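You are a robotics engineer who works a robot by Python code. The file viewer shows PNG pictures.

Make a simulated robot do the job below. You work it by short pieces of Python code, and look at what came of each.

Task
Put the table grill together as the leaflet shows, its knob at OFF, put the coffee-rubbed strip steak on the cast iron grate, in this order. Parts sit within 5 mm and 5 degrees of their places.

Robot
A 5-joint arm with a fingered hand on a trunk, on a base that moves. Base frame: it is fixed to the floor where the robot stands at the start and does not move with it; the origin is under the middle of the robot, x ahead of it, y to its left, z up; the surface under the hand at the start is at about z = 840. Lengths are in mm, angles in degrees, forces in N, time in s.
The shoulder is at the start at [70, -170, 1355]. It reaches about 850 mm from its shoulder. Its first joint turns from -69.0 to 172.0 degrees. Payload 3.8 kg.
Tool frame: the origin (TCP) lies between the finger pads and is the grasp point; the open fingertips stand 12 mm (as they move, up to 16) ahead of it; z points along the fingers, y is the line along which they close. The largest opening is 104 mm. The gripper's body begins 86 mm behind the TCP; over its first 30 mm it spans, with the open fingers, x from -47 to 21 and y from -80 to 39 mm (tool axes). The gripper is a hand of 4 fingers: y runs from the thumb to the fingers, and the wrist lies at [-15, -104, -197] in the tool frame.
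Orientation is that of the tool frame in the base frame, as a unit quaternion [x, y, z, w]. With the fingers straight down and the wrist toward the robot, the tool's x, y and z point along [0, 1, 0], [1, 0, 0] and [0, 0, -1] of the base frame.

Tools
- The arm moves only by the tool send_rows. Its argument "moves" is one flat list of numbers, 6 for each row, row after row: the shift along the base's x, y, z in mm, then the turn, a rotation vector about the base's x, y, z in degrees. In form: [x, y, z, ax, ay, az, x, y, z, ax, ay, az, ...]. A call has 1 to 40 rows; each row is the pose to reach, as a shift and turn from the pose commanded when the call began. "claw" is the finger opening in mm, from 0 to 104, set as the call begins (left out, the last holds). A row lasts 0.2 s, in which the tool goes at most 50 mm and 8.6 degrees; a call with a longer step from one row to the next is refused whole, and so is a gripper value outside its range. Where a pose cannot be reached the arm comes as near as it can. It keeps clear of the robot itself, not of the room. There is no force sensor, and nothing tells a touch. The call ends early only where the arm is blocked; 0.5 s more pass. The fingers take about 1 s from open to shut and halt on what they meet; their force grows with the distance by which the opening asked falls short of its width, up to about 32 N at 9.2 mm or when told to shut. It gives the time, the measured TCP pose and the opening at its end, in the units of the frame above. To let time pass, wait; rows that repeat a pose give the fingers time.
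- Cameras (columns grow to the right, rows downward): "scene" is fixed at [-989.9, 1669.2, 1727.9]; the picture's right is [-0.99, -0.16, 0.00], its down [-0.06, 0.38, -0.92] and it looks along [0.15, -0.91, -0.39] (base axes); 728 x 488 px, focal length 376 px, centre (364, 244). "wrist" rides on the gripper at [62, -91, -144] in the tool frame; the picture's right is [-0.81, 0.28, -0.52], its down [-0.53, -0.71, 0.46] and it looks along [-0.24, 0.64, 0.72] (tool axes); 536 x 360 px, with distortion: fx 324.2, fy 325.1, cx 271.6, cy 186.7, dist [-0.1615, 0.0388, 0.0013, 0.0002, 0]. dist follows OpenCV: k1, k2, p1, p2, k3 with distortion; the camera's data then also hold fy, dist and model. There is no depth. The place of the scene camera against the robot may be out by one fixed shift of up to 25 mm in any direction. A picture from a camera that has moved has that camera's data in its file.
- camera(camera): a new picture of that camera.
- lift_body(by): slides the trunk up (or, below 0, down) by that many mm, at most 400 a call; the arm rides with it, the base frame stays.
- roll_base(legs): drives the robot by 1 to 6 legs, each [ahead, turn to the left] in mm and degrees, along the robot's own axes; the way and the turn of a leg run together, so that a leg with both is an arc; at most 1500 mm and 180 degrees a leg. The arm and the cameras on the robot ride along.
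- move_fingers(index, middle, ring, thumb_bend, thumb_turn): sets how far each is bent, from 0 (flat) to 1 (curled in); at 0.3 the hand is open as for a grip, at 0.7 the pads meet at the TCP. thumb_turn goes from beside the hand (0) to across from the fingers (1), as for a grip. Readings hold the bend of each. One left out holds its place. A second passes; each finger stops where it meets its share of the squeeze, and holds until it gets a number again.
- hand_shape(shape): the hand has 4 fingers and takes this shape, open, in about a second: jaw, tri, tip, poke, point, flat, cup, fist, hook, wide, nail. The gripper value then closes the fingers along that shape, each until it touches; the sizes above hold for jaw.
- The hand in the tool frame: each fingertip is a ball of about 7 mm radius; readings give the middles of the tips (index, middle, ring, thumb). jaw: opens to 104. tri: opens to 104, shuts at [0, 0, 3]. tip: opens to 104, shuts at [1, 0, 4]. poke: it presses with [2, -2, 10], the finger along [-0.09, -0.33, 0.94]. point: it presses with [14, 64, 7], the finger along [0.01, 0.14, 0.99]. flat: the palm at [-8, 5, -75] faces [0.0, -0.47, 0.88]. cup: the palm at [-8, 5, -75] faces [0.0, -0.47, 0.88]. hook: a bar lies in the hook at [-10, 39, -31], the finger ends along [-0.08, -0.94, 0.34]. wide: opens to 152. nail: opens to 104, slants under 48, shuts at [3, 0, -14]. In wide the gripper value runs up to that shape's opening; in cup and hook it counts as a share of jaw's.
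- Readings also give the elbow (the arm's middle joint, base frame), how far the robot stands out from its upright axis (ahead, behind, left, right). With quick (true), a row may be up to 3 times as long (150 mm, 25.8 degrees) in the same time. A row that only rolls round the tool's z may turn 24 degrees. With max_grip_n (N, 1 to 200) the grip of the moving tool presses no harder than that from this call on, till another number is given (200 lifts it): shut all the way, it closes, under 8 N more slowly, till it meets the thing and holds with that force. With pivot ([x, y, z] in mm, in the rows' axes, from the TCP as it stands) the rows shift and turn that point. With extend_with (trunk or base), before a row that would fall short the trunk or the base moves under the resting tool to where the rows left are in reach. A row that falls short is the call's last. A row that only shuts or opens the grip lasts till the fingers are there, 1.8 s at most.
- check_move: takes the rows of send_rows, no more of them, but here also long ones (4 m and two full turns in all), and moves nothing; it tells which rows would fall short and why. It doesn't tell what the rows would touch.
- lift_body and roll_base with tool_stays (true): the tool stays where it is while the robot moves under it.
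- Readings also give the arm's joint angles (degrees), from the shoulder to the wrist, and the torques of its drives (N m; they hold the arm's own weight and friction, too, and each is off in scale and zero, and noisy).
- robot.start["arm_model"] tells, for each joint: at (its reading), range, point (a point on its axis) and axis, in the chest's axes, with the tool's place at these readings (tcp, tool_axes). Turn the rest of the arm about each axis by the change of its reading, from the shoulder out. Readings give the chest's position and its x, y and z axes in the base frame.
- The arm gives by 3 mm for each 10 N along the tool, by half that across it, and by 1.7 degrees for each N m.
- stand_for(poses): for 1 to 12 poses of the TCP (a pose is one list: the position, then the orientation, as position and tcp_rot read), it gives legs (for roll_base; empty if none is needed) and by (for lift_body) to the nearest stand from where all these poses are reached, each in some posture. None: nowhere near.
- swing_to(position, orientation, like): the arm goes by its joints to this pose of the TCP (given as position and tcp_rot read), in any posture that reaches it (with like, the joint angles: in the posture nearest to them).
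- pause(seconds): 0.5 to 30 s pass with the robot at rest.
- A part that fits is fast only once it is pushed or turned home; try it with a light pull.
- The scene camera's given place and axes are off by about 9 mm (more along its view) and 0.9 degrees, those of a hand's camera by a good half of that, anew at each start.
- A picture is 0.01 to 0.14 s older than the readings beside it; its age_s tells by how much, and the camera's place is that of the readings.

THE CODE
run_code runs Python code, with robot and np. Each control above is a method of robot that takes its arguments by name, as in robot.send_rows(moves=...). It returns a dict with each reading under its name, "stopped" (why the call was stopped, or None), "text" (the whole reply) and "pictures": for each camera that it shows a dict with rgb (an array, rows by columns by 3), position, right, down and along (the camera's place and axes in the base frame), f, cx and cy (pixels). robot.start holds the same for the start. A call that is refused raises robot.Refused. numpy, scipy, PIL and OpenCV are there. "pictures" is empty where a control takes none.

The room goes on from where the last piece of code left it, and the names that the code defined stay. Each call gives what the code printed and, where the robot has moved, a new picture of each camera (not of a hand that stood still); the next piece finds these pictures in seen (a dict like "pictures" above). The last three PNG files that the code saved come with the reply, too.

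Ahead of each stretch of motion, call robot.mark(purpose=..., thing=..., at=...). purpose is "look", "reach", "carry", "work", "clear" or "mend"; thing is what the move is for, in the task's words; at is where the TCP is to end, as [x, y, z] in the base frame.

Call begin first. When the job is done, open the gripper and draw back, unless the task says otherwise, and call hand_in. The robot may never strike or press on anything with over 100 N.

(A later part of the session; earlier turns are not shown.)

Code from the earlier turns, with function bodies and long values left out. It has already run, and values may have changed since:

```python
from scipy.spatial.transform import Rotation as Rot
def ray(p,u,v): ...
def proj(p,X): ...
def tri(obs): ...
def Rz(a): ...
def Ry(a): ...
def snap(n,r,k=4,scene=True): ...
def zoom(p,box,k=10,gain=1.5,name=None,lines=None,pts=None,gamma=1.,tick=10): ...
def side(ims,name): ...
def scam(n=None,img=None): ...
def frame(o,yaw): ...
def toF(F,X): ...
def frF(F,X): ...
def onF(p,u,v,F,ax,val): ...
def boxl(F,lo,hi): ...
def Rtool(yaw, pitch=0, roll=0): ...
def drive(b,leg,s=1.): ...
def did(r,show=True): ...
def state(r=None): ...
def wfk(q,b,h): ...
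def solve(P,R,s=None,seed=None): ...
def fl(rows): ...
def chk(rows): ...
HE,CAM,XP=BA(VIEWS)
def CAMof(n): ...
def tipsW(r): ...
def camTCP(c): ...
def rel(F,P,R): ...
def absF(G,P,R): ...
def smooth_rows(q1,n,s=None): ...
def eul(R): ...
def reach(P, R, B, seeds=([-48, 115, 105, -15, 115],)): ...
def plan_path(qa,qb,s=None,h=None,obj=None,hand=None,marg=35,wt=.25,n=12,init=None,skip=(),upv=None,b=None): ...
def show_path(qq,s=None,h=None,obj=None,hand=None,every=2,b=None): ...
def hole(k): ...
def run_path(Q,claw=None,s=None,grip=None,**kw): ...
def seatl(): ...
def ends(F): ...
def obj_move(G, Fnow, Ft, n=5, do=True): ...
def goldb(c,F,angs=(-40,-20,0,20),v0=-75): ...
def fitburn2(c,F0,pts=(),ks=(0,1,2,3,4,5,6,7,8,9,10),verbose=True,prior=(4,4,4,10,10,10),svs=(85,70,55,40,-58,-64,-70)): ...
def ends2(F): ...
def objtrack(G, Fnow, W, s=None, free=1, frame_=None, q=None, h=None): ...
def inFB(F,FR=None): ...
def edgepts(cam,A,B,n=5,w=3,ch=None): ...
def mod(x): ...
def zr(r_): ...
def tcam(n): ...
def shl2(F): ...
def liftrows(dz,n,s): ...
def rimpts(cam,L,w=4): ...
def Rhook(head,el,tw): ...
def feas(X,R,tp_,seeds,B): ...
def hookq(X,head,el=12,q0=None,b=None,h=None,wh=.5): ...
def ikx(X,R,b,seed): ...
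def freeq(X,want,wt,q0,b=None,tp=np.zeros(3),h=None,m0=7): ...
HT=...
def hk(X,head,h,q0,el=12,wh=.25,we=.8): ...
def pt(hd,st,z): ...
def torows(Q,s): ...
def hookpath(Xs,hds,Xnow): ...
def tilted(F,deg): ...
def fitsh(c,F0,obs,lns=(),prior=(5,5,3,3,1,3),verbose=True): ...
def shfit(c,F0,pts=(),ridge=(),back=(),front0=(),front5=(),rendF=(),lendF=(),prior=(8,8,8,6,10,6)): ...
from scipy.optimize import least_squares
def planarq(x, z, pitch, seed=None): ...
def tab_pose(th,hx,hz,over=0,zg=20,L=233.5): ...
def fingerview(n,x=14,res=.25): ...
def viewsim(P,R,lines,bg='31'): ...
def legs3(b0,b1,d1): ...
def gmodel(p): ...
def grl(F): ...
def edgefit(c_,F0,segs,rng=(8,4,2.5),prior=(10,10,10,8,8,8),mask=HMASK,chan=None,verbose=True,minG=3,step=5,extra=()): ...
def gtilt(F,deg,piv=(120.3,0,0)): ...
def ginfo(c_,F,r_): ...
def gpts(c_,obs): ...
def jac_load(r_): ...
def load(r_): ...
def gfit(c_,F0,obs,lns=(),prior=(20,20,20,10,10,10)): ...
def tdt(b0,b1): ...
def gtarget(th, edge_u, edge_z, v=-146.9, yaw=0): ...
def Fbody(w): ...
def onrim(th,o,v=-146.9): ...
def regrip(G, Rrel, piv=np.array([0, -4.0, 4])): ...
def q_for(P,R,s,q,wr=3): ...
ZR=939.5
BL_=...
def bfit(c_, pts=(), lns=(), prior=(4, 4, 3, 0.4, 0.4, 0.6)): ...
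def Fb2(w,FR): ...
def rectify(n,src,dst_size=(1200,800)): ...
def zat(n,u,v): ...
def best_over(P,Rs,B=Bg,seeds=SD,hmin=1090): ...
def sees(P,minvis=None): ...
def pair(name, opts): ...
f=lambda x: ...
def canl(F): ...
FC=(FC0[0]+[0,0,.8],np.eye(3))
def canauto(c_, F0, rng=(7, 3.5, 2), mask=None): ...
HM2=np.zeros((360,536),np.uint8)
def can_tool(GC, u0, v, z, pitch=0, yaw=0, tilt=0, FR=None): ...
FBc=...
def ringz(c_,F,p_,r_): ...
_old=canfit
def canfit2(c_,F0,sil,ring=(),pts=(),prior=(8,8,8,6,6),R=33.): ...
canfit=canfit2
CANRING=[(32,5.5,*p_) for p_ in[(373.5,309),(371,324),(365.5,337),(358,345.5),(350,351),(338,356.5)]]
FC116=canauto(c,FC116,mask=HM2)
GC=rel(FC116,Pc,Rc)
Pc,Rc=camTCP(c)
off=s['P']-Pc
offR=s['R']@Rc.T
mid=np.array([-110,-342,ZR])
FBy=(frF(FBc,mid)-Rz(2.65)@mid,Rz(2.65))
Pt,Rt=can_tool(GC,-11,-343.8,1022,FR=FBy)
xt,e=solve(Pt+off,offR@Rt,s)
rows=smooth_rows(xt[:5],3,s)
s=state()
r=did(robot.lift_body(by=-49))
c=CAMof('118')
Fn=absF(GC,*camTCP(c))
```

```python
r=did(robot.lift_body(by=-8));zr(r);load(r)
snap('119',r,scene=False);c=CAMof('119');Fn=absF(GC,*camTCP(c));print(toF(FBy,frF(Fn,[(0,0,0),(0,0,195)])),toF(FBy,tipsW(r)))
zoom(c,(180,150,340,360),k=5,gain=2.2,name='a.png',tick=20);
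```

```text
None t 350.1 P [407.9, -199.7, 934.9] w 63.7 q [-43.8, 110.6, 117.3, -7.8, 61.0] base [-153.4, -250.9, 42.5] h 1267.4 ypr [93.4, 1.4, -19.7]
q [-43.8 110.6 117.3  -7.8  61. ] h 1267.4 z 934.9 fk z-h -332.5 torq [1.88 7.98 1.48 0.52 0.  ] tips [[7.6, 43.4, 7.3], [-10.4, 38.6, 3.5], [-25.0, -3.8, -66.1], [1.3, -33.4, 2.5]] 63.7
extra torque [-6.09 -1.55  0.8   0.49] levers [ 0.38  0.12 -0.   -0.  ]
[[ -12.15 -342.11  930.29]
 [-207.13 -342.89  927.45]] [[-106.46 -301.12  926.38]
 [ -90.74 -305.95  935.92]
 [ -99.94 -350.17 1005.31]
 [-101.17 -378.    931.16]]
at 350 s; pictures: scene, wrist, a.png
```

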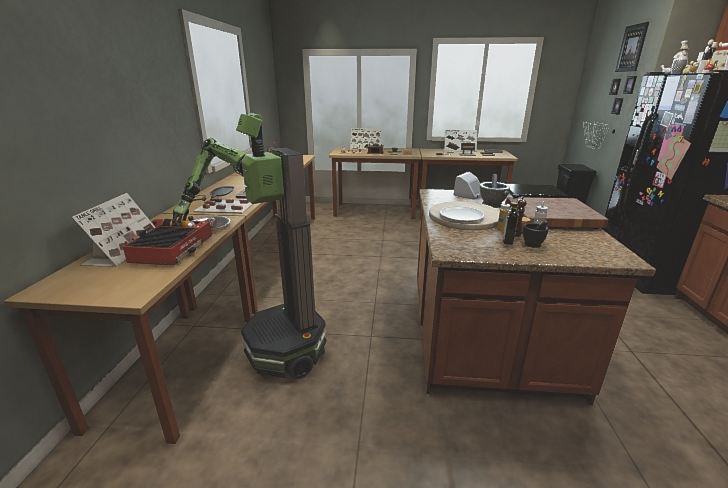

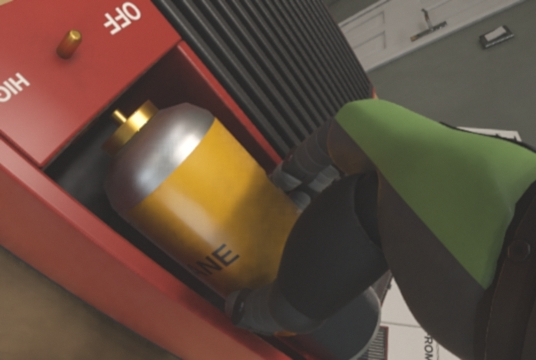

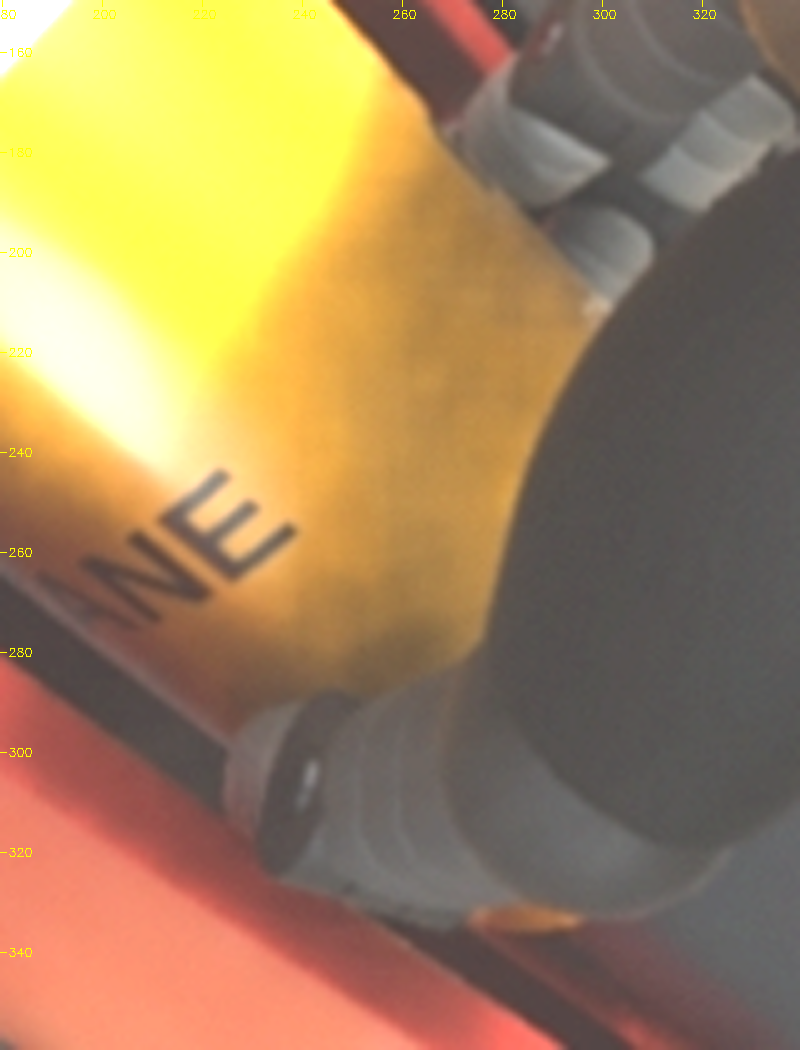

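```python
r=did(robot.lift_body(by=6));load(r)
robot.mark(purpose='clear',thing='butane cartridge',at=[409,-200,1010])
r=did(robot.send_rows(moves=[0]*18,claw=71));zr(r);load(r)
snap('120',r);c=CAMof('120')
FCt=(frF(FBy,(-12,-342,894)),FBy[1]@Ry(-90))
zoom(c,(0,0,536,360),k=2,gain=1.8,name='a.png',tick=50,lines=canl(FCt));
```

```text
None t 350.7 P [406.4, -198.9, 936.5] w 63.7 q [-44.4, 110.6, 117.3, -7.8, 60.8] base [-153.2, -250.7, 42.5] h 1273.1 ypr [93.5, 1.2, -19.3]
extra torque [-1.62 -0.13 -0.62 -0.2 ] levers [ 0.38  0.12  0.   -0.  ]
None t 352.2 P [406.4, -198.8, 936.8] w 67.7 q [-44.5, 111.3, 117.2, -7.9, 61.4] base [-153.3, -250.8, 42.5] h 1272.2 ypr [93.5, 0.7, -19.4]
q [-44.5 111.3 117.2  -7.9  61.4] h 1272.2 z 936.8 fk z-h -335.6 torq [ 6.26  8.34  0.17 -0.16 -0.04] tips [[8.5, 43.9, 7.3], [-10.2, 38.4, 4.0], [-25.0, -3.8, -66.1], [1.9, -34.5, 2.9]] 67.7
extra torque [-1.8  -1.05 -0.49 -0.19] levers [ 0.38  0.12 -0.   -0.01]
at 352 s; pictures: scene, wrist, a.png
```

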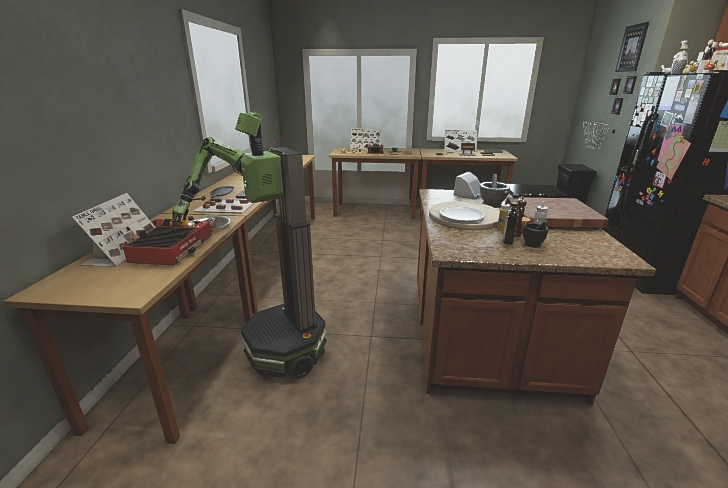

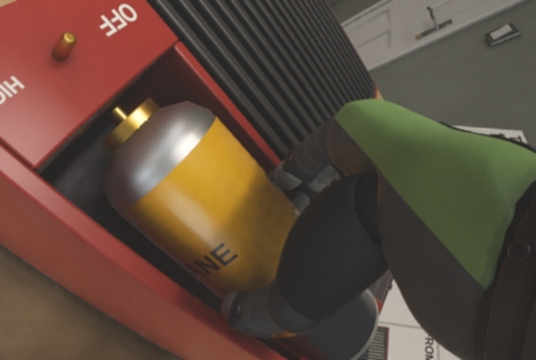

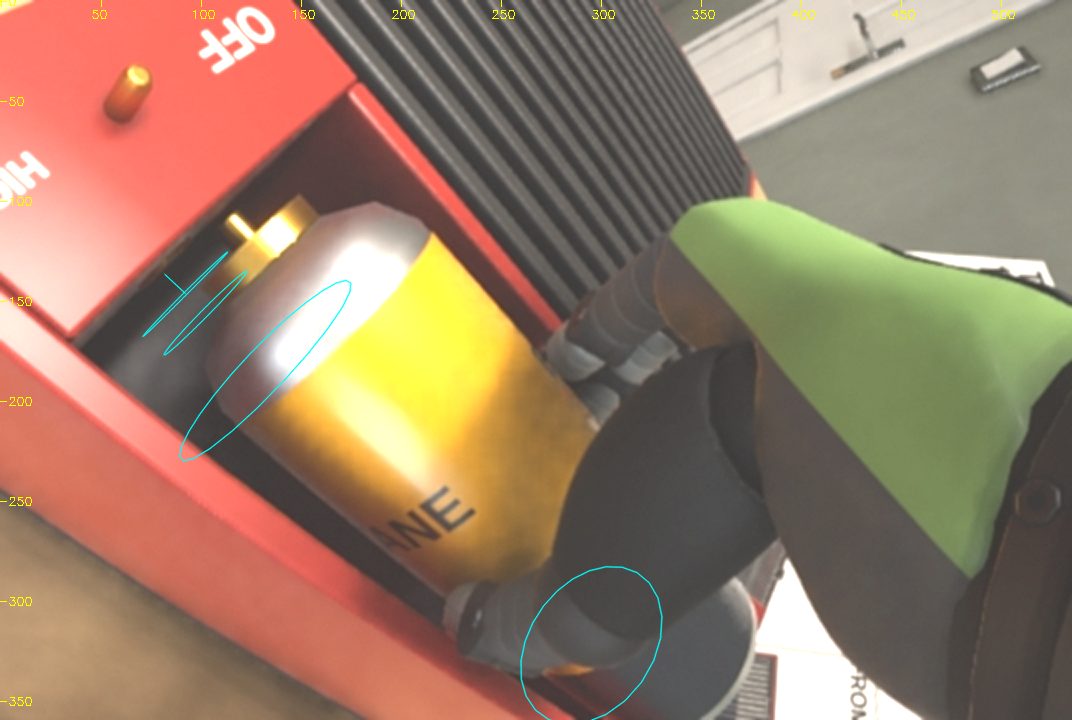

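```python
r=did(robot.send_rows(moves=[0]*12,claw=78));zr(r);load(r)
snap('121',r,scene=False);c=CAMof('121')
zoom(c,(0,0,536,360),k=2,gain=1.8,name='a.png',tick=50,lines=canl(FCt));
```

```text
None t 353.3 P [408.7, -199.0, 937.6] w 79.7 q [-44.5, 111.7, 117.7, -9.3, 62.0] base [-153.3, -250.8, 42.5] h 1271.6 ypr [92.6, 0.4, -19.8]
q [-44.5 111.7 117.7  -9.3  62. ] h 1271.6 z 937.6 fk z-h -334.7 torq [ 5.18  8.03  0.08  0.12 -0.12] tips [[8.3, 45.1, 6.4], [-10.4, 39.6, 3.3], [-25.0, -7.4, -54.7], [1.3, -34.3, 3.9]] 79.7
extra torque [-2.92 -1.32 -0.58  0.11] levers [ 0.38  0.12 -0.   -0.01]
at 353 s; pictures: scene, wrist, a.png
```

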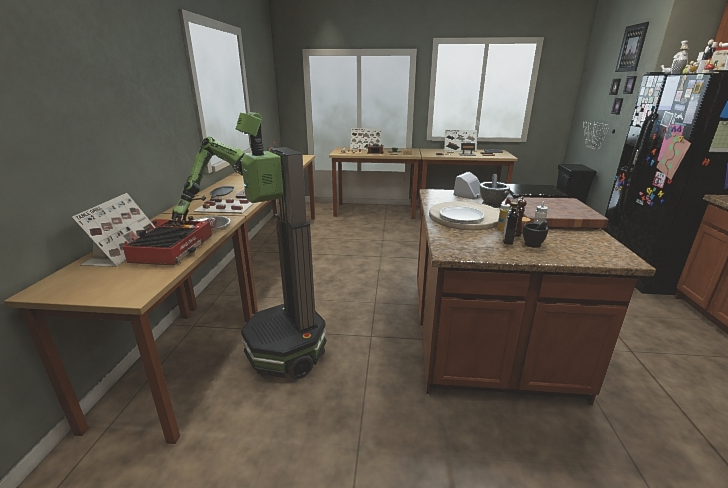

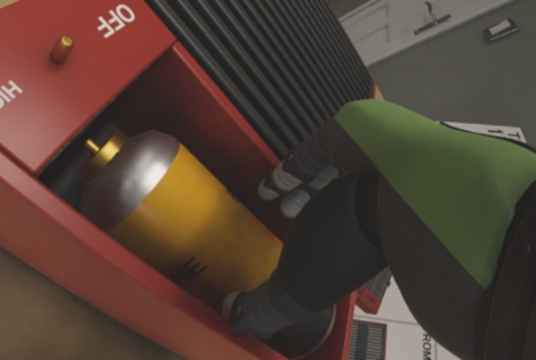

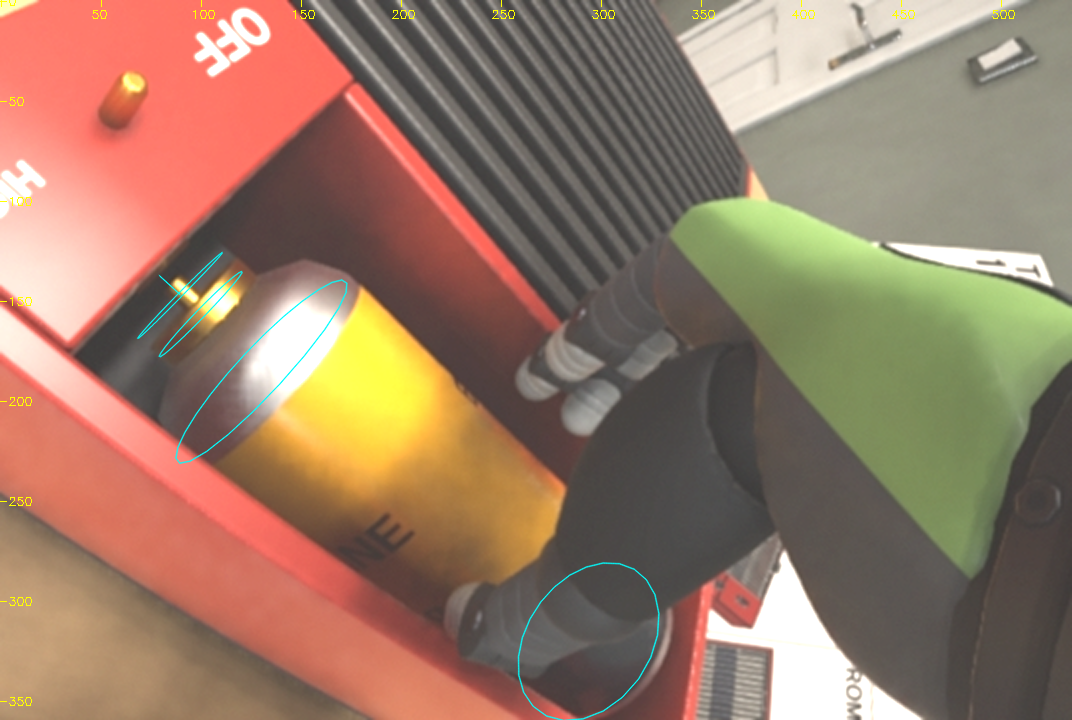

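```python
side([zoom(c,(20,95,160,235),k=7,gain=2.4,gamma=.8),zoom(c,(290,280,380,360),k=5,gain=3,gamma=.8)],'a.png')
side([zoom(c,(0,0,200,190),k=5,gain=1.6,tick=20)],'b.png')
```

```text
at 353 s; pictures: a.png, b.png
```

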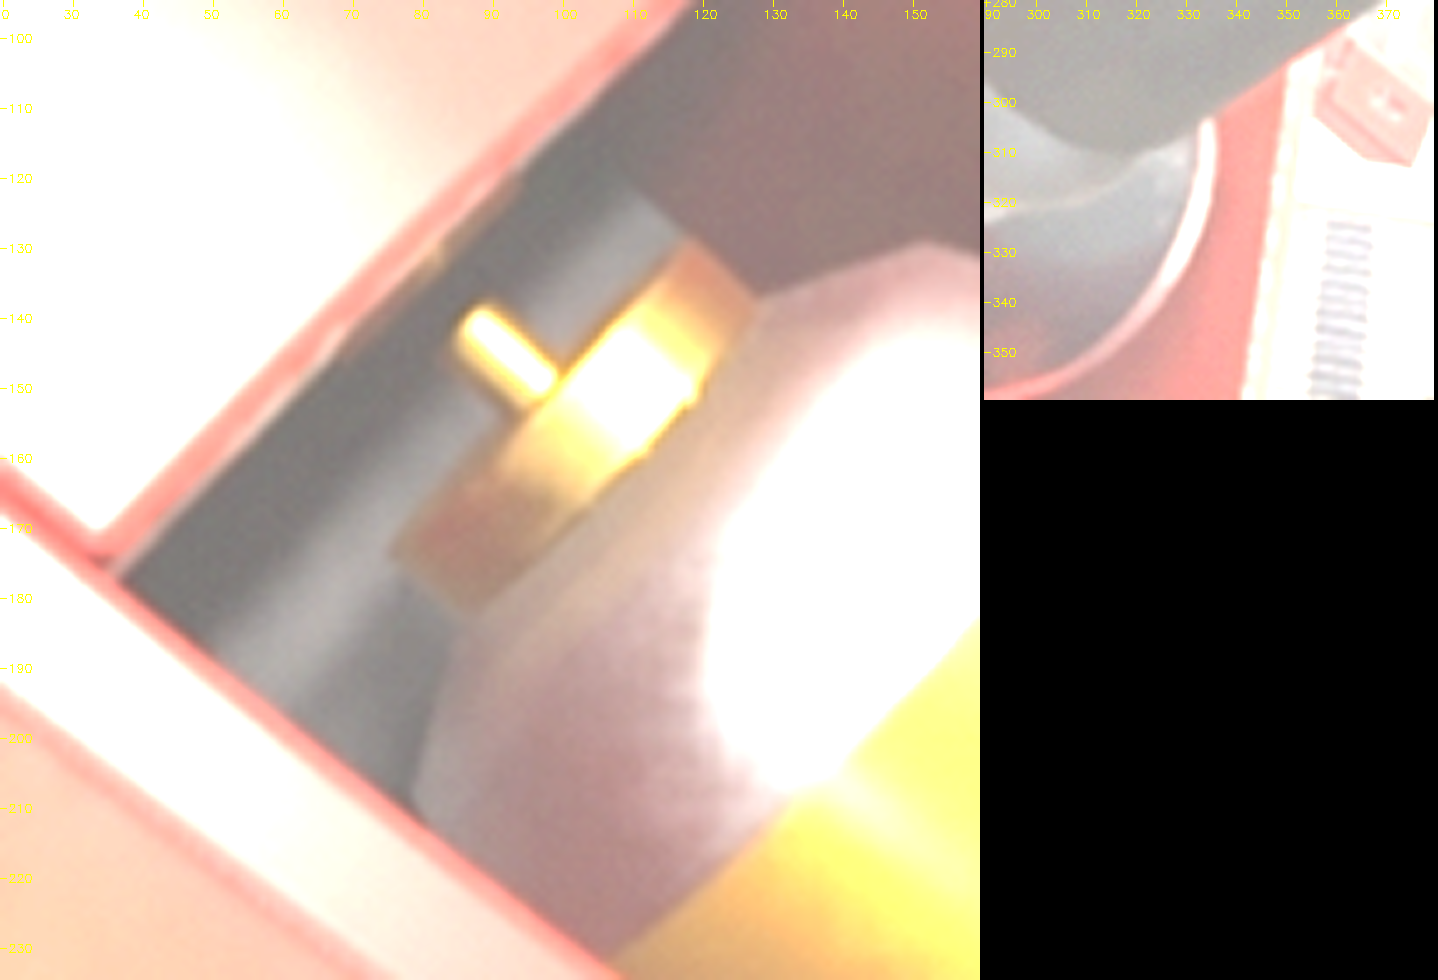

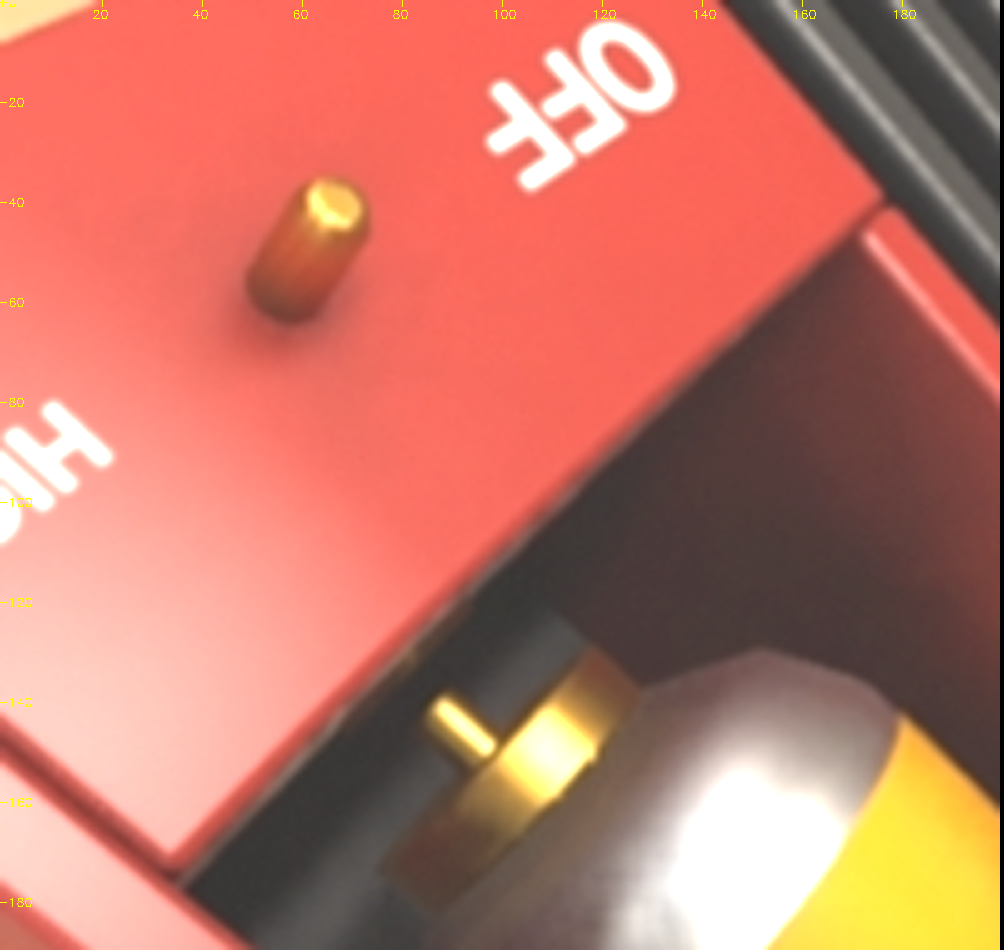

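```python
FBc=bfit(c,[((-209,-286,ZR),177,38.5),((-209,-390,ZR),35,175)],[('Kb',100,104.5),('Kb',140,70.5),('Kl',143,0),('Fo',0,8.5),('Fo',18,0),('Ri',20,166),('Ri',107,234),('Ro',20,193.5),('Ro',76,234),('Bi',348.5,294),('Bi',340.5,359),('Bo',353.5,292),('Bo',347,359),('Di',199,66),('Do',199,79.5)],prior=(4,4,3,.7,.7,1))
mid=np.array([-110,-342,ZR]);print(Rot.from_matrix(FBc[1]).as_euler('ZXY',degrees=True))
print('nozzle',onF(c,85.6,141.8,FBc,1,-342),'collar',onF(c,96.3,151.2,FBc,1,-342),'inlet',onF(c,81,132.5,FBc,1,-342))
CANRING=[(32,5.5,*p_) for p_ in[(332,310),(329,326),(320,341),(308,352)]];CANPTS=[((0,0,195),85.6,141.8)]
FC121=canauto(c,(frF(FBc,(-9,-342,894)),FBc[1]@Ry(-90)),mask=HM2,rng=(4,2));print(toF(FBc,frF(FC121,[(0,0,0),(0,0,195)])))
print('stem',onF(c,57.5,56,FBc,2,ZR),[onF(c,66.3,41.7,FBc,2,z) for z in(950,951,952)],np.linalg.norm(onF(c,49,55,FBc,2,ZR)-onF(c,65,61,FBc,2,ZR)))
print('OFF',onF(c,115.5,21,FBc,2,ZR))
```

```text
pose [370.58 -54.41 939.93] ypr [3.3, 0.7, 0.7] res [-1.34  0.94 -0.48  0.17  3.85  0.68 -1.36 -1.47 -1.11  2.42  2.88 -0.43 -1.6   1.32 -1.5   2.34 -1.9   0.57  0.09] sd [0.64 0.41 0.71 0.36 0.21 0.22]
body offset [-2.17  0.94  0.43]
[ 3.34  0.7  -0.67]
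nozzle [-203.4  -342.    894.04] collar [-196.15 -342.    894.07] inlet [-208.27 -342.    898.04]
11 9 can [ 500.33 -191.3   900.77] axis [-1.   -0.06 -0.02] res [ 0.5 -0.   0.3  0.3 -0.2  0.2  0.5 -2.2 -0.   1.7  1.7 -1.2 -0.4  0.2  0.5  1.5  1.  -0.8 -1.1 -1.1 -2.5 -0.5  0.5  1.8 -0.2 -1.4]

[[  -8.89 -344.69  900.7 ]
 [-203.89 -344.68  899.45]]
stem [-234.64 -347.92  939.5 ] [array([-234.5 , -348.18,  950.  ]), array([-234.24, -348.98,  951.  ]), array([-233.98, -349.77,  952.  ])] 6.168170689745643
OFF [-233.26 -310.72  939.5 ]
at 353 s; pictures: none, as the robot has not moved
```

```python
side([zoom(CAM['86'],(205,40,300,115),k=7,gain=2),zoom(CAM['85'],(205,25,300,100),k=7,gain=2)],'a.png')
side([zoom(CAM['31'],(90,40,340,215),k=4,gain=1.6,tick=20)],'b.png')
print(sees(np.array([[719,-372,865.]])))
```

```text
[('17', 1, 1001), ('18', 1, 1001), ('20', 1, 970), ('21', 1, 944), ('22', 1, 949), ('23', 1, 946), ('24', 1, 929), ('25', 1, 893), ('26', 1, 792), ('28', 1, 807), ('31', 1, 346), ('32', 1, 294), ('33', 1, 293), ('34', 1, 352), ('51', 1, 293), ('52', 1, 234), ('53', 1, 235), ('54', 1, 234), ('55', 1, 243), ('56', 1, 244), ('57', 1, 231), ('58', 1, 231), ('59', 1, 227), ('60', 1, 227), ('61', 1, 224), ('62', 1, 229), ('63', 1, 239), ('64', 1, 237), ('65', 1, 237), ('66', 1, 263), ('67', 1, 231), ('68', 1, 230), ('69', 1, 248), ('70', 1, 279), ('83', 1, 292), ('84', 1, 258), ('85', 1, 259), ('86', 1, 265)]
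at 353 s; pictures: a.png, b.png
```

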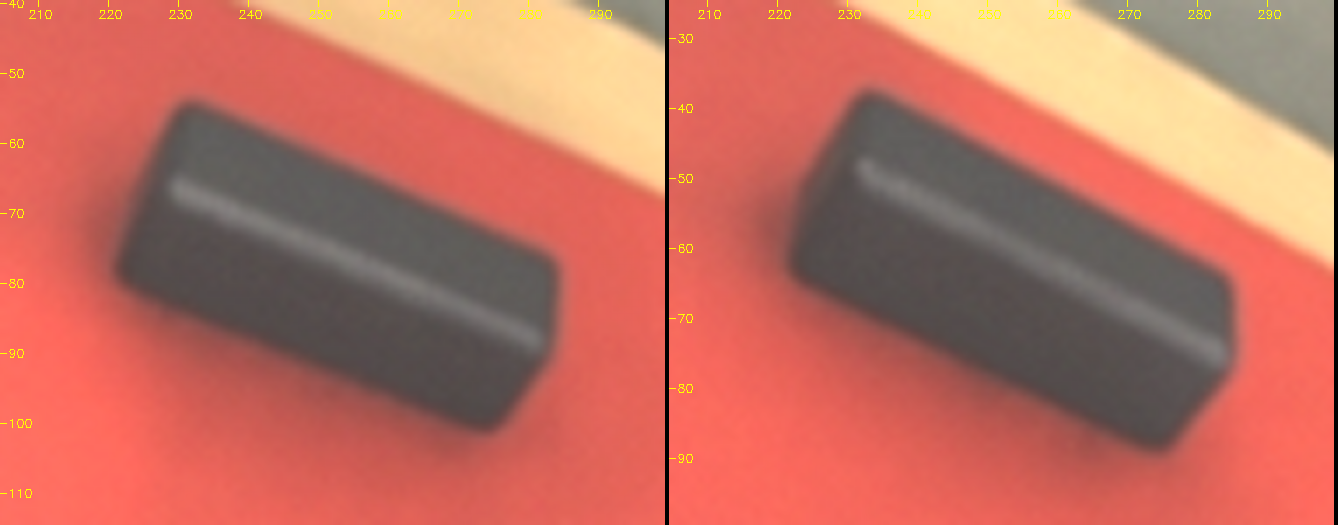

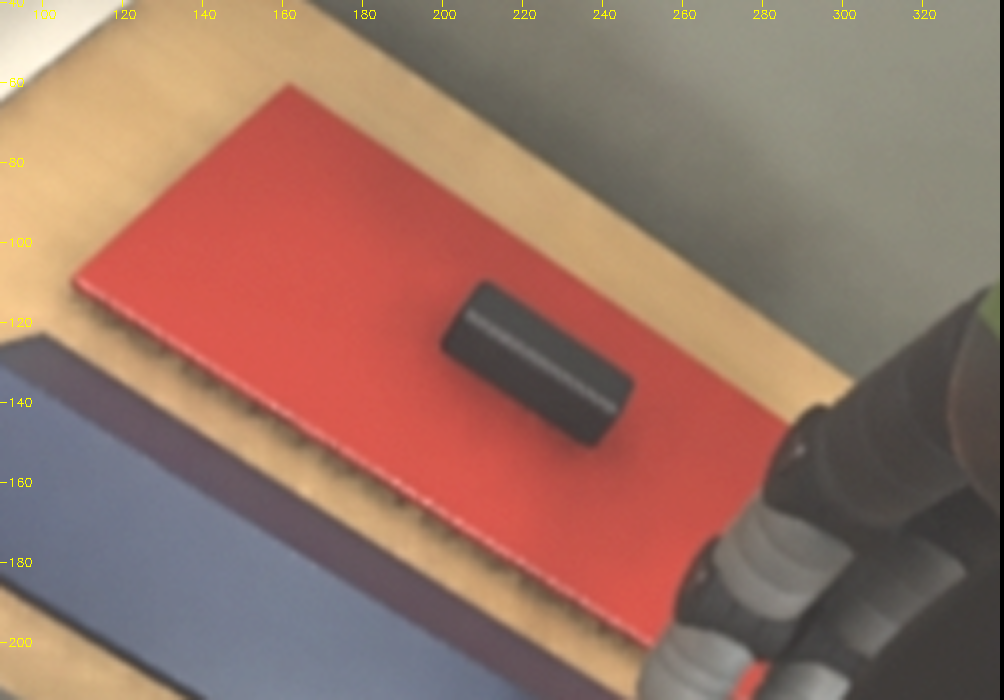

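```python
side([zoom(CAM['70'],(0,0,200,260),k=3,gain=1.6,tick=20),zoom(CAM['69'],(0,0,400,260),k=2,gain=1.6,tick=50)],'a.png')
def lmodel(p):
    a,b,hu,hv,H,ou,ov=p
    return dict(FL=(-a,b,0),BL=(a,b,0),BR=(a,-b,0),FR=(-a,-b,0),hFLb=(ou-hu,ov+hv,0),hFRb=(ou-hu,ov-hv,0),hFL=(ou-hu,ov+hv,H),hFR=(ou-hu,ov-hv,H),hBL=(ou+hu,ov+hv,H),hBR=(ou+hu,ov-hv,H))
lob=[('86','FL',98,85.5),('86','BL',147,1),('86','BR',346.5,89.5),('86','hFLb',220.2,79.3),('86','hFRb',275.3,102.3),('86','hFL',227.3,65.8),('86','hFR',283.7,89.7),('86','hBL',231,52.8),('86','hBR',285,76.5),
('85','hFLb',220.7,63.3),('85','hFRb',275.2,90.2),('85','hFL',230.5,48),('85','hFR',286,76.5),('85','hBL',232,36.2),('85','hBR',285,64),('85','FL',94.7,59.3),('85','BR',339.5,85.5),
('31','FL',107.7,109.5),('31','BL',162,60),('31','hFLb',199.3,126.3),('31','hFRb',237.7,152),('31','hBL',210.3,108.7),('31','hBR',248.5,135)]
def f(x):
    F=frame(x[:3],x[3]);M_=lmodel(x[4:]);return np.r_[np.ravel([proj(CAM[n],frF(F,M_[k]))[0]-[u,v] for n,k,u,v in lob]),(x[2]-848)/2]
rr=least_squares(f,[719,-372,847,3.7,53.5,104,7,24,18,0,0],loss='soft_l1');print(rr.x,np.abs(rr.fun).round(1));LP=rr.x[4:];FLid=frame(rr.x[:3],rr.x[3])
```

```text
[ 721.1  -372.02  848.48    5.33   54.1   103.45    7.81   24.42   16.36    1.82    0.3 ] [0.3 1.7 0.2 0.5 0.4 0.8 0.3 1.  0.9 0.2 0.4 0.1 0.1 0.2 0.9 0.5 0.4 0.6 0.1 0.6 0.3 0.1 0.1 0.1 0.1 0.1 0.2 0.2 0.7 0.5 0.2 0.6 0.5 0.7 1.8 0.3 0.1 1.2 0.9 1.6 1.  2.7
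 1.3 2.  1.3 3.3 0.2]
at 353 s; pictures: a.png
```

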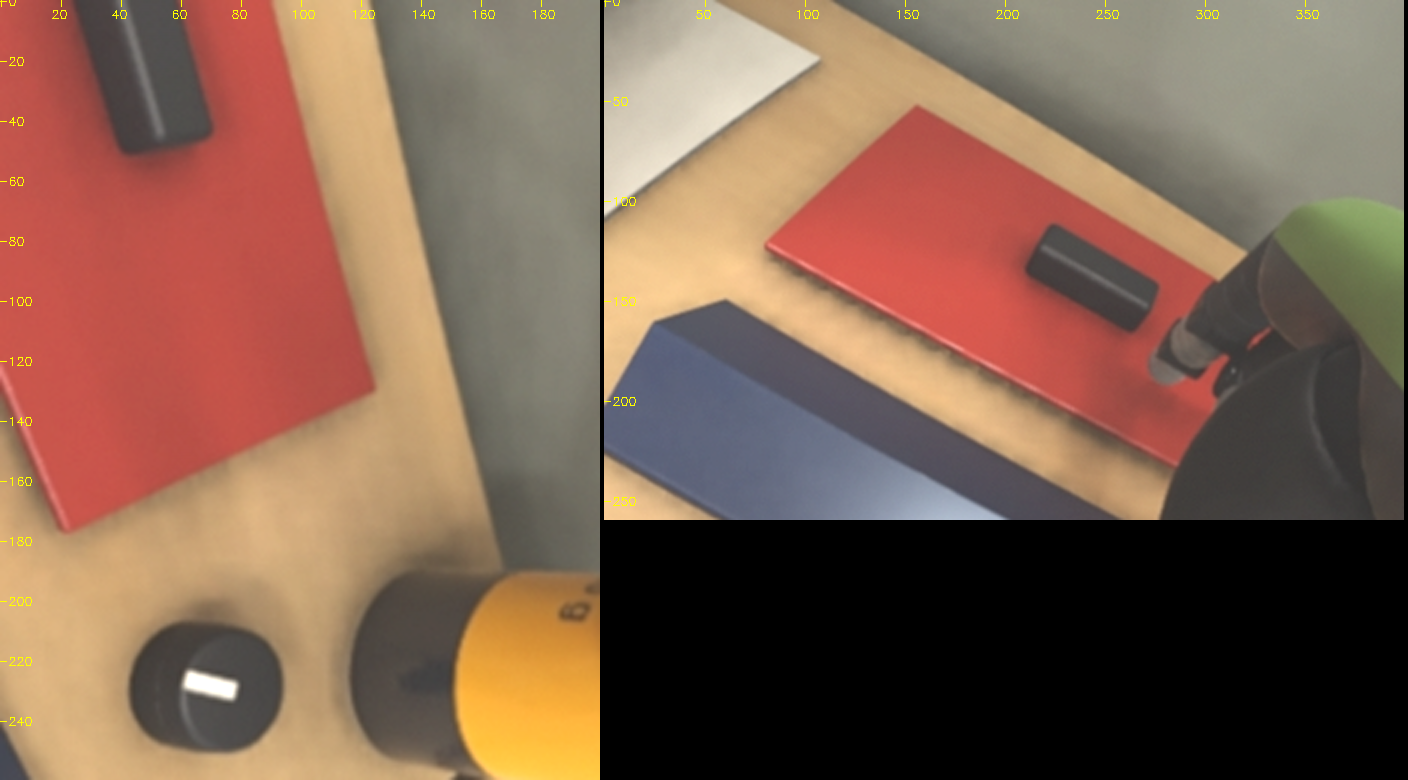

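```python
s=state();Pl=frF(FLid,(1,0,12));Pl2=frF(FBy,(-108.5,-342,954.5));B1=s['b'][None]
SDS=([-48,100,110,-15,70],[-40,60,70,-10,110],[10,40,80,-40,60],[58,42,30,-58,2],[-40,80,60,10,110],[30,60,60,-60,40])
def allsol(P,R):
    out=[]
    for sd_ in SDS:
        Q_,h_,mg,sv=reach(P,R,B1,seeds=(sd_,))
        if mg[0]>=0 and not any(np.abs(o[:5]-Q_[0]).max()<2 for o in out): out.append(np.r_[Q_[0],h_[0],mg[0],sv[0]*100])
    return [o.round().astype(int).tolist() for o in out]
for ro in(5,0,-5,-10,-15,-20):
    for pi in(-8,0,8,15): print(ro,pi,allsol(Pl,Rtool(5.3,pi,ro)),'|',allsol(Pl2,Rtool(92.6,pi,ro)))
```

```text
5 -8 [] | [[-51, 129, 101, 21, 90, 1284, 15, 38]]
5 0 [] | [[-46, 121, 102, 24, 85, 1265, 20, 38]]
5 8 [[-65, 124, 49, 15, 157, 1112, 1, 23], [109, 47, 16, -76, -13, 826, 14, 19]] | [[-42, 114, 102, 28, 81, 1250, 24, 37]]
5 15 [[-58, 120, 58, 2, 151, 1103, 8, 27]] | [[-39, 107, 101, 32, 77, 1239, 27, 37]]
0 -8 [] | [[-52, 129, 105, 14, 86, 1295, 14, 39]]
0 0 [[100, 47, 14, -74, -12, 917, 12, 13]] | [[-47, 120, 106, 17, 81, 1278, 19, 39]]
0 8 [] | [[-42, 112, 105, 21, 76, 1266, 24, 39]]
0 15 [[-65, 123, 58, -3, 154, 1137, 1, 26]] | [[-39, 105, 104, 25, 72, 1257, 27, 39]]
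-5 -8 [] | [[-52, 128, 108, 6, 82, 1301, 14, 40]]
-5 0 [] | [[-47, 118, 109, 9, 76, 1286, 19, 39]]
-5 8 [] | [[-43, 109, 108, 13, 71, 1276, 23, 39]]
-5 15 [] | [[-40, 102, 107, 18, 67, 1271, 26, 40]]
-10 -8 [] | [[-51, 127, 112, -1, 78, 1304, 15, 40]]
-10 0 [] | [[-46, 117, 112, 2, 72, 1290, 20, 39]]
-10 8 [] | [[-42, 107, 112, 7, 66, 1283, 24, 39]]
-10 15 [] | [[-39, 99, 110, 11, 61, 1280, 27, 40]]
-15 -8 [] | [[-51, 125, 116, -8, 74, 1303, 15, 38]]
-15 0 [] | [[-46, 115, 116, -5, 67, 1291, 20, 37]]
-15 8 [] | [[-42, 104, 115, 0, 60, 1287, 24, 37]]
-15 15 [[41, 40, 24, -24, 19, 1302, 22, 6]] | [[-39, 95, 113, 5, 55, 1287, 27, 37]]
-20 -8 [] | [[-50, 124, 119, -15, 70, 1298, 16, 35]]
-20 0 [[57, 41, 19, -47, 1, 1224, 17, 11]] | [[-45, 112, 119, -11, 62, 1289, 21, 34]]
-20 8 [[44, 41, 31, -41, 12, 1258, 29, 11]] | [[-41, 101, 118, -6, 55, 1288, 25, 33]]
-20 15 [[33, 43, 49, -46, 21, 1224, 47, 15]] | [[-38, 91, 115, -1, 49, 1292, 28, 34]]
at 353 s; pictures: none, as the robot has not moved
```

```python
for ya in(5.3,9,13):
    for pi in(0,3):
        for ro in(-12,-14,-16,-18): print(ya,pi,ro,allsol(Pl,Rtool(ya,pi,ro)))
B0=B1.copy()
for d in(30,60):
    B1=np.array([drive(s['b'],[d,0])]);print('base ahead',d,B1)
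    for ro in(-8,-12,-16): print(ro,allsol(Pl,Rtool(5.3,0,ro)),allsol(Pl2,Rtool(92.6,0,ro)))
B1=B0
```

```text
5.3 0 -12 []
5.3 0 -14 []
5.3 0 -16 []
5.3 0 -18 [[62, 41, 10, -41, 0, 1230, 8, 12]]
5.3 3 -12 []
5.3 3 -14 []
5.3 3 -16 []
5.3 3 -18 [[58, 40, 10, -35, 3, 1254, 8, 10]]
9 0 -12 []
9 0 -14 []
9 0 -16 []
9 0 -18 []
9 3 -12 []
9 3 -14 []
9 3 -16 []
9 3 -18 []
13 0 -12 []
13 0 -14 []
13 0 -16 []
13 0 -18 []
13 3 -12 []
13 3 -14 []
13 3 -16 []
13 3 -18 []
base ahead 30 [[-130.17 -232.04   42.48]]
-8 [] [[-49, 112, 113, 1, 68, 1319, 17, 40]]
-12 [] [[-49, 110, 116, -4, 64, 1320, 17, 38]]
-16 [] [[-48, 108, 119, -9, 59, 1319, 18, 35]]
base ahead 60 [[-108.05 -211.78   42.48]]
-8 [] [[-52, 106, 115, -1, 61, 1345, 14, 40]]
-12 [] [[-51, 104, 118, -6, 57, 1345, 15, 37]]
-16 [] [[-50, 101, 120, -11, 52, 1344, 16, 34]]
at 353 s; pictures: none, as the robot has not moved
```

```python
r=did(robot.send_rows(moves=[0]*6,claw=42,max_grip_n=200));print(r['fingertips'])
s=state();r=did(robot.lift_body(by=1335-s['h']))
snap('122',r,scene=False);c=CAMof('122');zoom(c,(0,0,536,360),k=2,gain=1.8,name='b.png',tick=50,lines=canl(FCt))
s=state();Pl=frF(FLid,(1,1.3,14.5));xg,e=solve(Pl,Rtool(5.3,1,-20),s,seed=np.array([57,41,19,-47,1,1224.]));print(xg,e)
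Q,cost=plan_path(s['q'],xg[:5],s,hand=HT,wt=.02,n=10,marg=40);show_path(Q,s,hand=HT,every=1)
```

```text
None t 355.2 P [410.1, -200.0, 934.4] w 42.4 q [-44.9, 111.7, 117.2, -8.5, 61.6] base [-153.3, -250.8, 42.5] h 1272.2 ypr [93.2, 0.2, -19.5]
[[8.4, 28.6, 4.8], [-7.7, 27.7, 4.5], [-25.0, -7.4, -54.7], [0.0, -29.3, 3.2]]
None t 356.5 P [409.8, -200.9, 996.2] w 41.2 q [-45.0, 111.6, 117.1, -8.5, 61.5] base [-153.3, -250.8, 42.5] h 1333.6 ypr [93.1, 0.0, -19.4]
[  54.71   40.5    19.63  -44.21    3.26 1242.23] 2.4303180399406315e-13
0 [-45.  111.6 117.1  -8.5  61.5] [ 409.98 -201.15  995.38] [ 93.09  -0.01 -19.42] {'table': 116, 'body': 34}
1 [-38.46  97.98 112.63 -11.2   55.98] [ 464.94 -221.74 1005.08] [ 83.06   8.09 -25.12] {'table': 122, 'body': 40}
2 [-30.99  85.07 107.41 -14.04  50.49] [ 514.62 -247.11 1008.93] [ 72.96  15.8  -28.79] {'table': 123, 'body': 48, 'leaf': 116}
3 [-22.44  73.41 101.14 -17.26  44.94] [ 560.93 -272.77 1006.73] [ 62.49  22.31 -30.58] {'table': 118, 'body': 74, 'leaf': 75}
4 [-12.9   63.47  93.58 -21.    39.27] [ 604.66 -295.95  999.04] [ 51.57  26.73 -30.6 ] {'table': 108, 'body': 95, 'leaf': 53}
5 [ -2.58  55.48  84.6  -25.22  33.47] [ 645.22 -315.61  987.48] [ 40.56  28.35 -29.31] {'table': 96, 'body': 79, 'leaf': 45}
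6 [  8.3   49.4   74.16 -29.76  27.53] [ 680.72 -331.84  974.44] [ 30.16  26.96 -27.41] {'table': 83, 'body': 69, 'leaf': 54, 'wall': 123}
7 [ 19.61  45.04  62.27 -34.31  21.51] [ 708.46 -345.16  962.5 ] [ 21.08  22.84 -25.53] {'table': 73, 'body': 76, 'leaf': 63, 'wall': 89}
8 [ 31.21  42.21  49.02 -38.49  15.43] [ 725.66 -355.96  954.03] [ 13.8   16.6  -23.86] {'table': 67, 'body': 98, 'leaf': 65, 'wall': 65}
9 [ 42.96  40.73  34.68 -41.89   9.33] [ 730.36 -364.48  950.78] [  8.5    9.05 -22.18] {'table': 67, 'body': 125, 'leaf': 70, 'wall': 54}
10 [ 54.71  40.5   19.63 -44.21   3.26] [ 722.15 -370.88  953.53] [  5.24   1.06 -20.05] {'table': 74, 'leaf': 71, 'wall': 57}
at 356 s; pictures: scene, wrist, b.png
```

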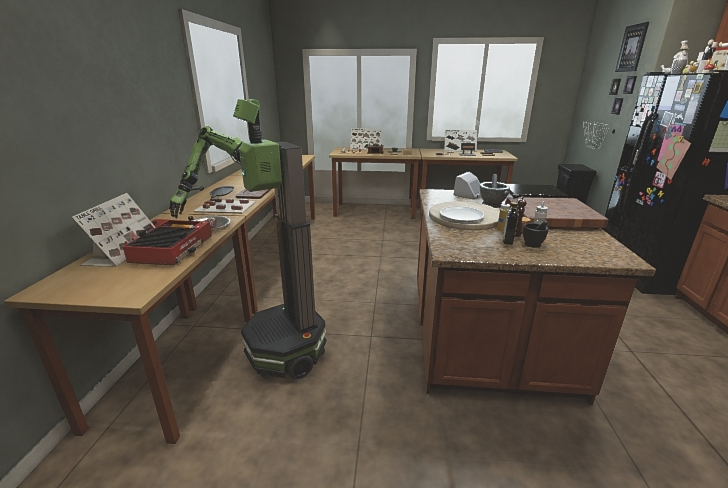

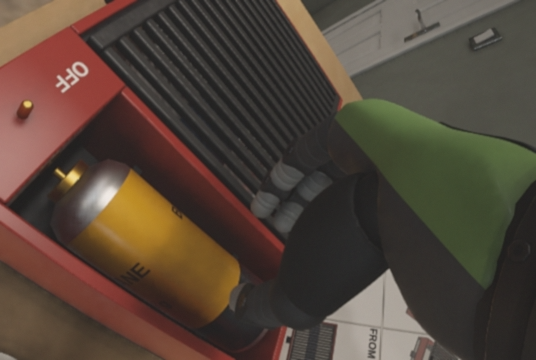

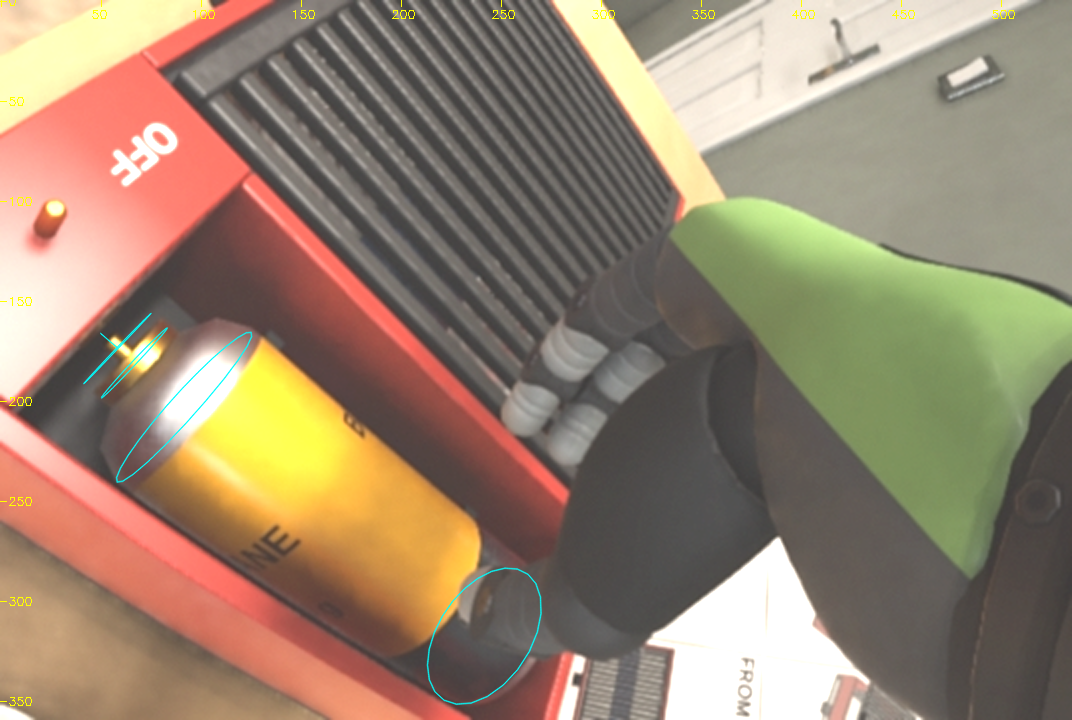

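```python
print(toF(FBy,tri([(CAM['121'],85.6,141.8),(CAM['122'],54,169.5)])[0]),onF(c,54,169.5,FBy,1,-342),onF(c,124.5,84.5,FBy,2,ZR))
robot.mark(purpose='reach',thing='lid',at=[722,-371,863])
r=run_path(Q,claw=38,s=s,astep=7.5,step=44)
snap('123',r,scene=False);c=CAMof('123')
LP[5:]=0;LM=lmodel(LP)
def lidl(F): return boxl(F,(-LP[0],-LP[1],-3),(LP[0],LP[1],0))+boxl(F,(-LP[2],-LP[3],0),(LP[2],LP[3],LP[4]))
zoom(c,(0,0,536,360),k=2,gain=1.6,name='a.png',tick=50,lines=lidl(FLid));
```

```text
[-203.25 -343.39  897.46] [-203.44 -342.    894.32] [-210.38 -287.09  939.5 ]
None t 360.4 P [721.5, -370.8, 952.7] w 37.0 q [54.5, 40.4, 19.8, -44.1, 3.3] base [-153.3, -250.8, 42.5] h 1333.6 ypr [5.2, 1.1, -20.0]
17 rows; joint miss [-0.21 -0.1   0.17  0.11  0.04] tips [[9.1, 25.8, 4.6], [-7.8, 26.5, 3.8], [-25.0, -7.4, -54.7], [-0.6, -26.8, 3.4]]
at 360 s; pictures: scene, wrist, a.png
```

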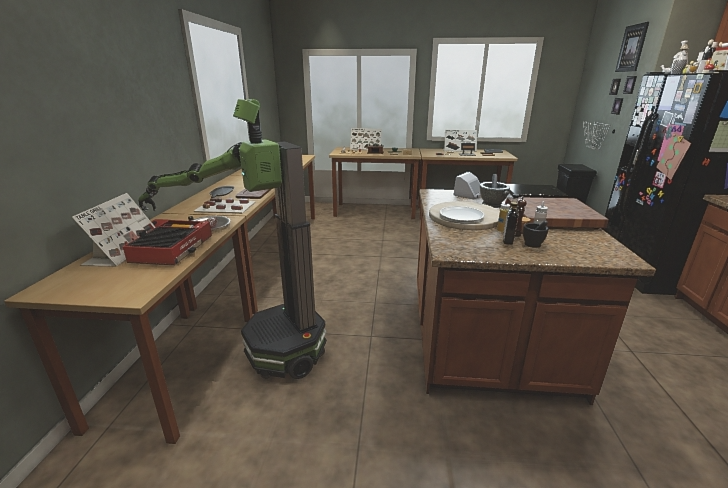

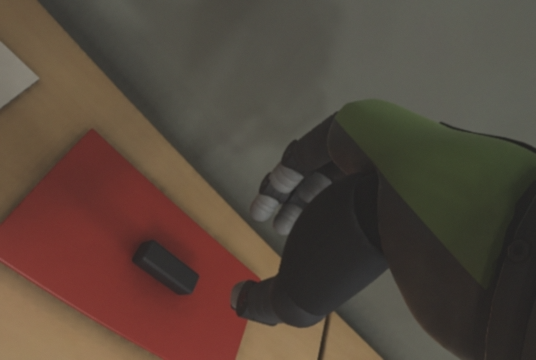

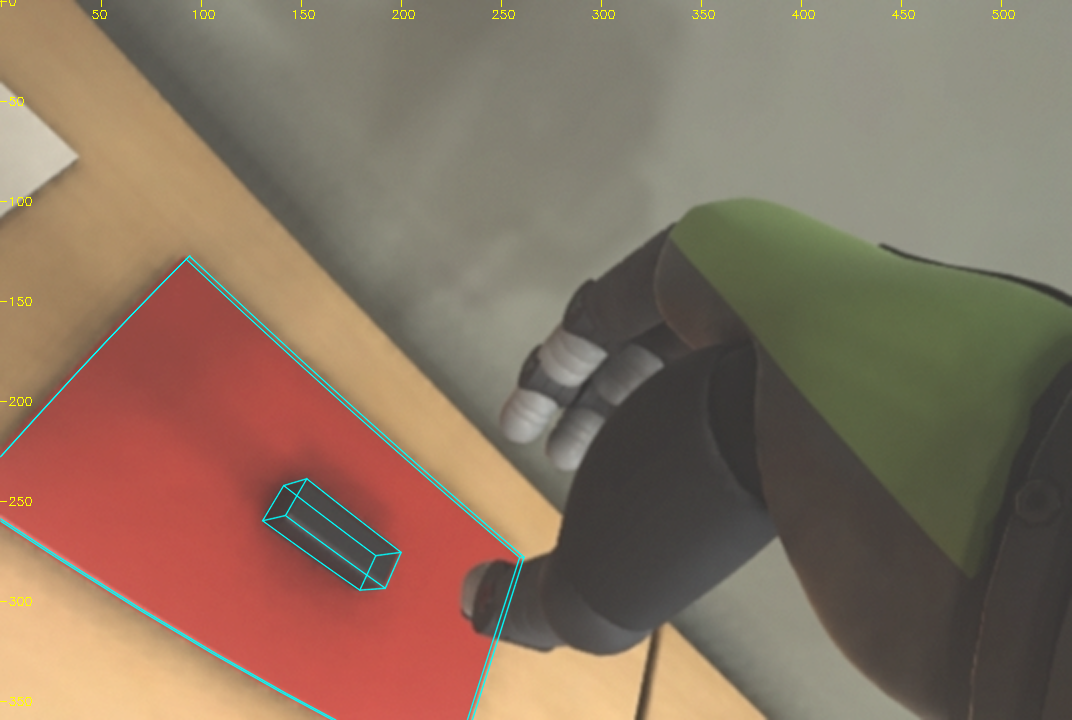

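```python
s=state();r=did(robot.lift_body(by=862.3-s['P'][2]));zr(r);load(r)
snap('124',r,scene=False);c=CAMof('124')
LSEG=[((-LP[0],LP[1],0),(LP[0],LP[1],0),0),((LP[0],LP[1],0),(LP[0],-LP[1],0),0),((-LP[0],-LP[1],-3),(-LP[0],LP[1],-3),0),((LP[0],-LP[1],0),(-LP[0],-LP[1],0),0)]
print(toF(FLid,tipsW(r)))
zoom(c,(0,0,536,360),k=2,gain=1.8,name='a.png',tick=50,lines=lidl(FLid));zoom(c,(190,170,320,330),k=5,gain=2.8,name='b.png',gamma=.8);
```

```text
None t 362.0 P [722.9, -371.8, 864.0] w 37.0 q [54.6, 40.4, 19.3, -43.5, 3.3] base [-153.3, -250.8, 42.5] h 1245.3 ypr [5.4, 1.4, -20.0]
q [ 54.6  40.4  19.3 -43.5   3.3] h 1245.3 z 864.0 fk z-h -382.3 torq [12.87  7.83  5.79  0.66  0.07] tips [[9.1, 25.8, 4.6], [-7.8, 26.5, 3.8], [-25.0, -7.4, -54.7], [-0.6, -26.8, 3.4]] 37.0
extra torque [-1.56 -0.49 -0.24  0.09] levers [0.49 0.29 0.35 0.1 ]
[[ 27.77   7.08   8.7 ]
 [ 28.34  -8.53  15.23]
 [ -6.99  -4.78  75.28]
 [-24.91  -1.71  11.9 ]]
at 362 s; pictures: scene, wrist, a.png, b.png
```

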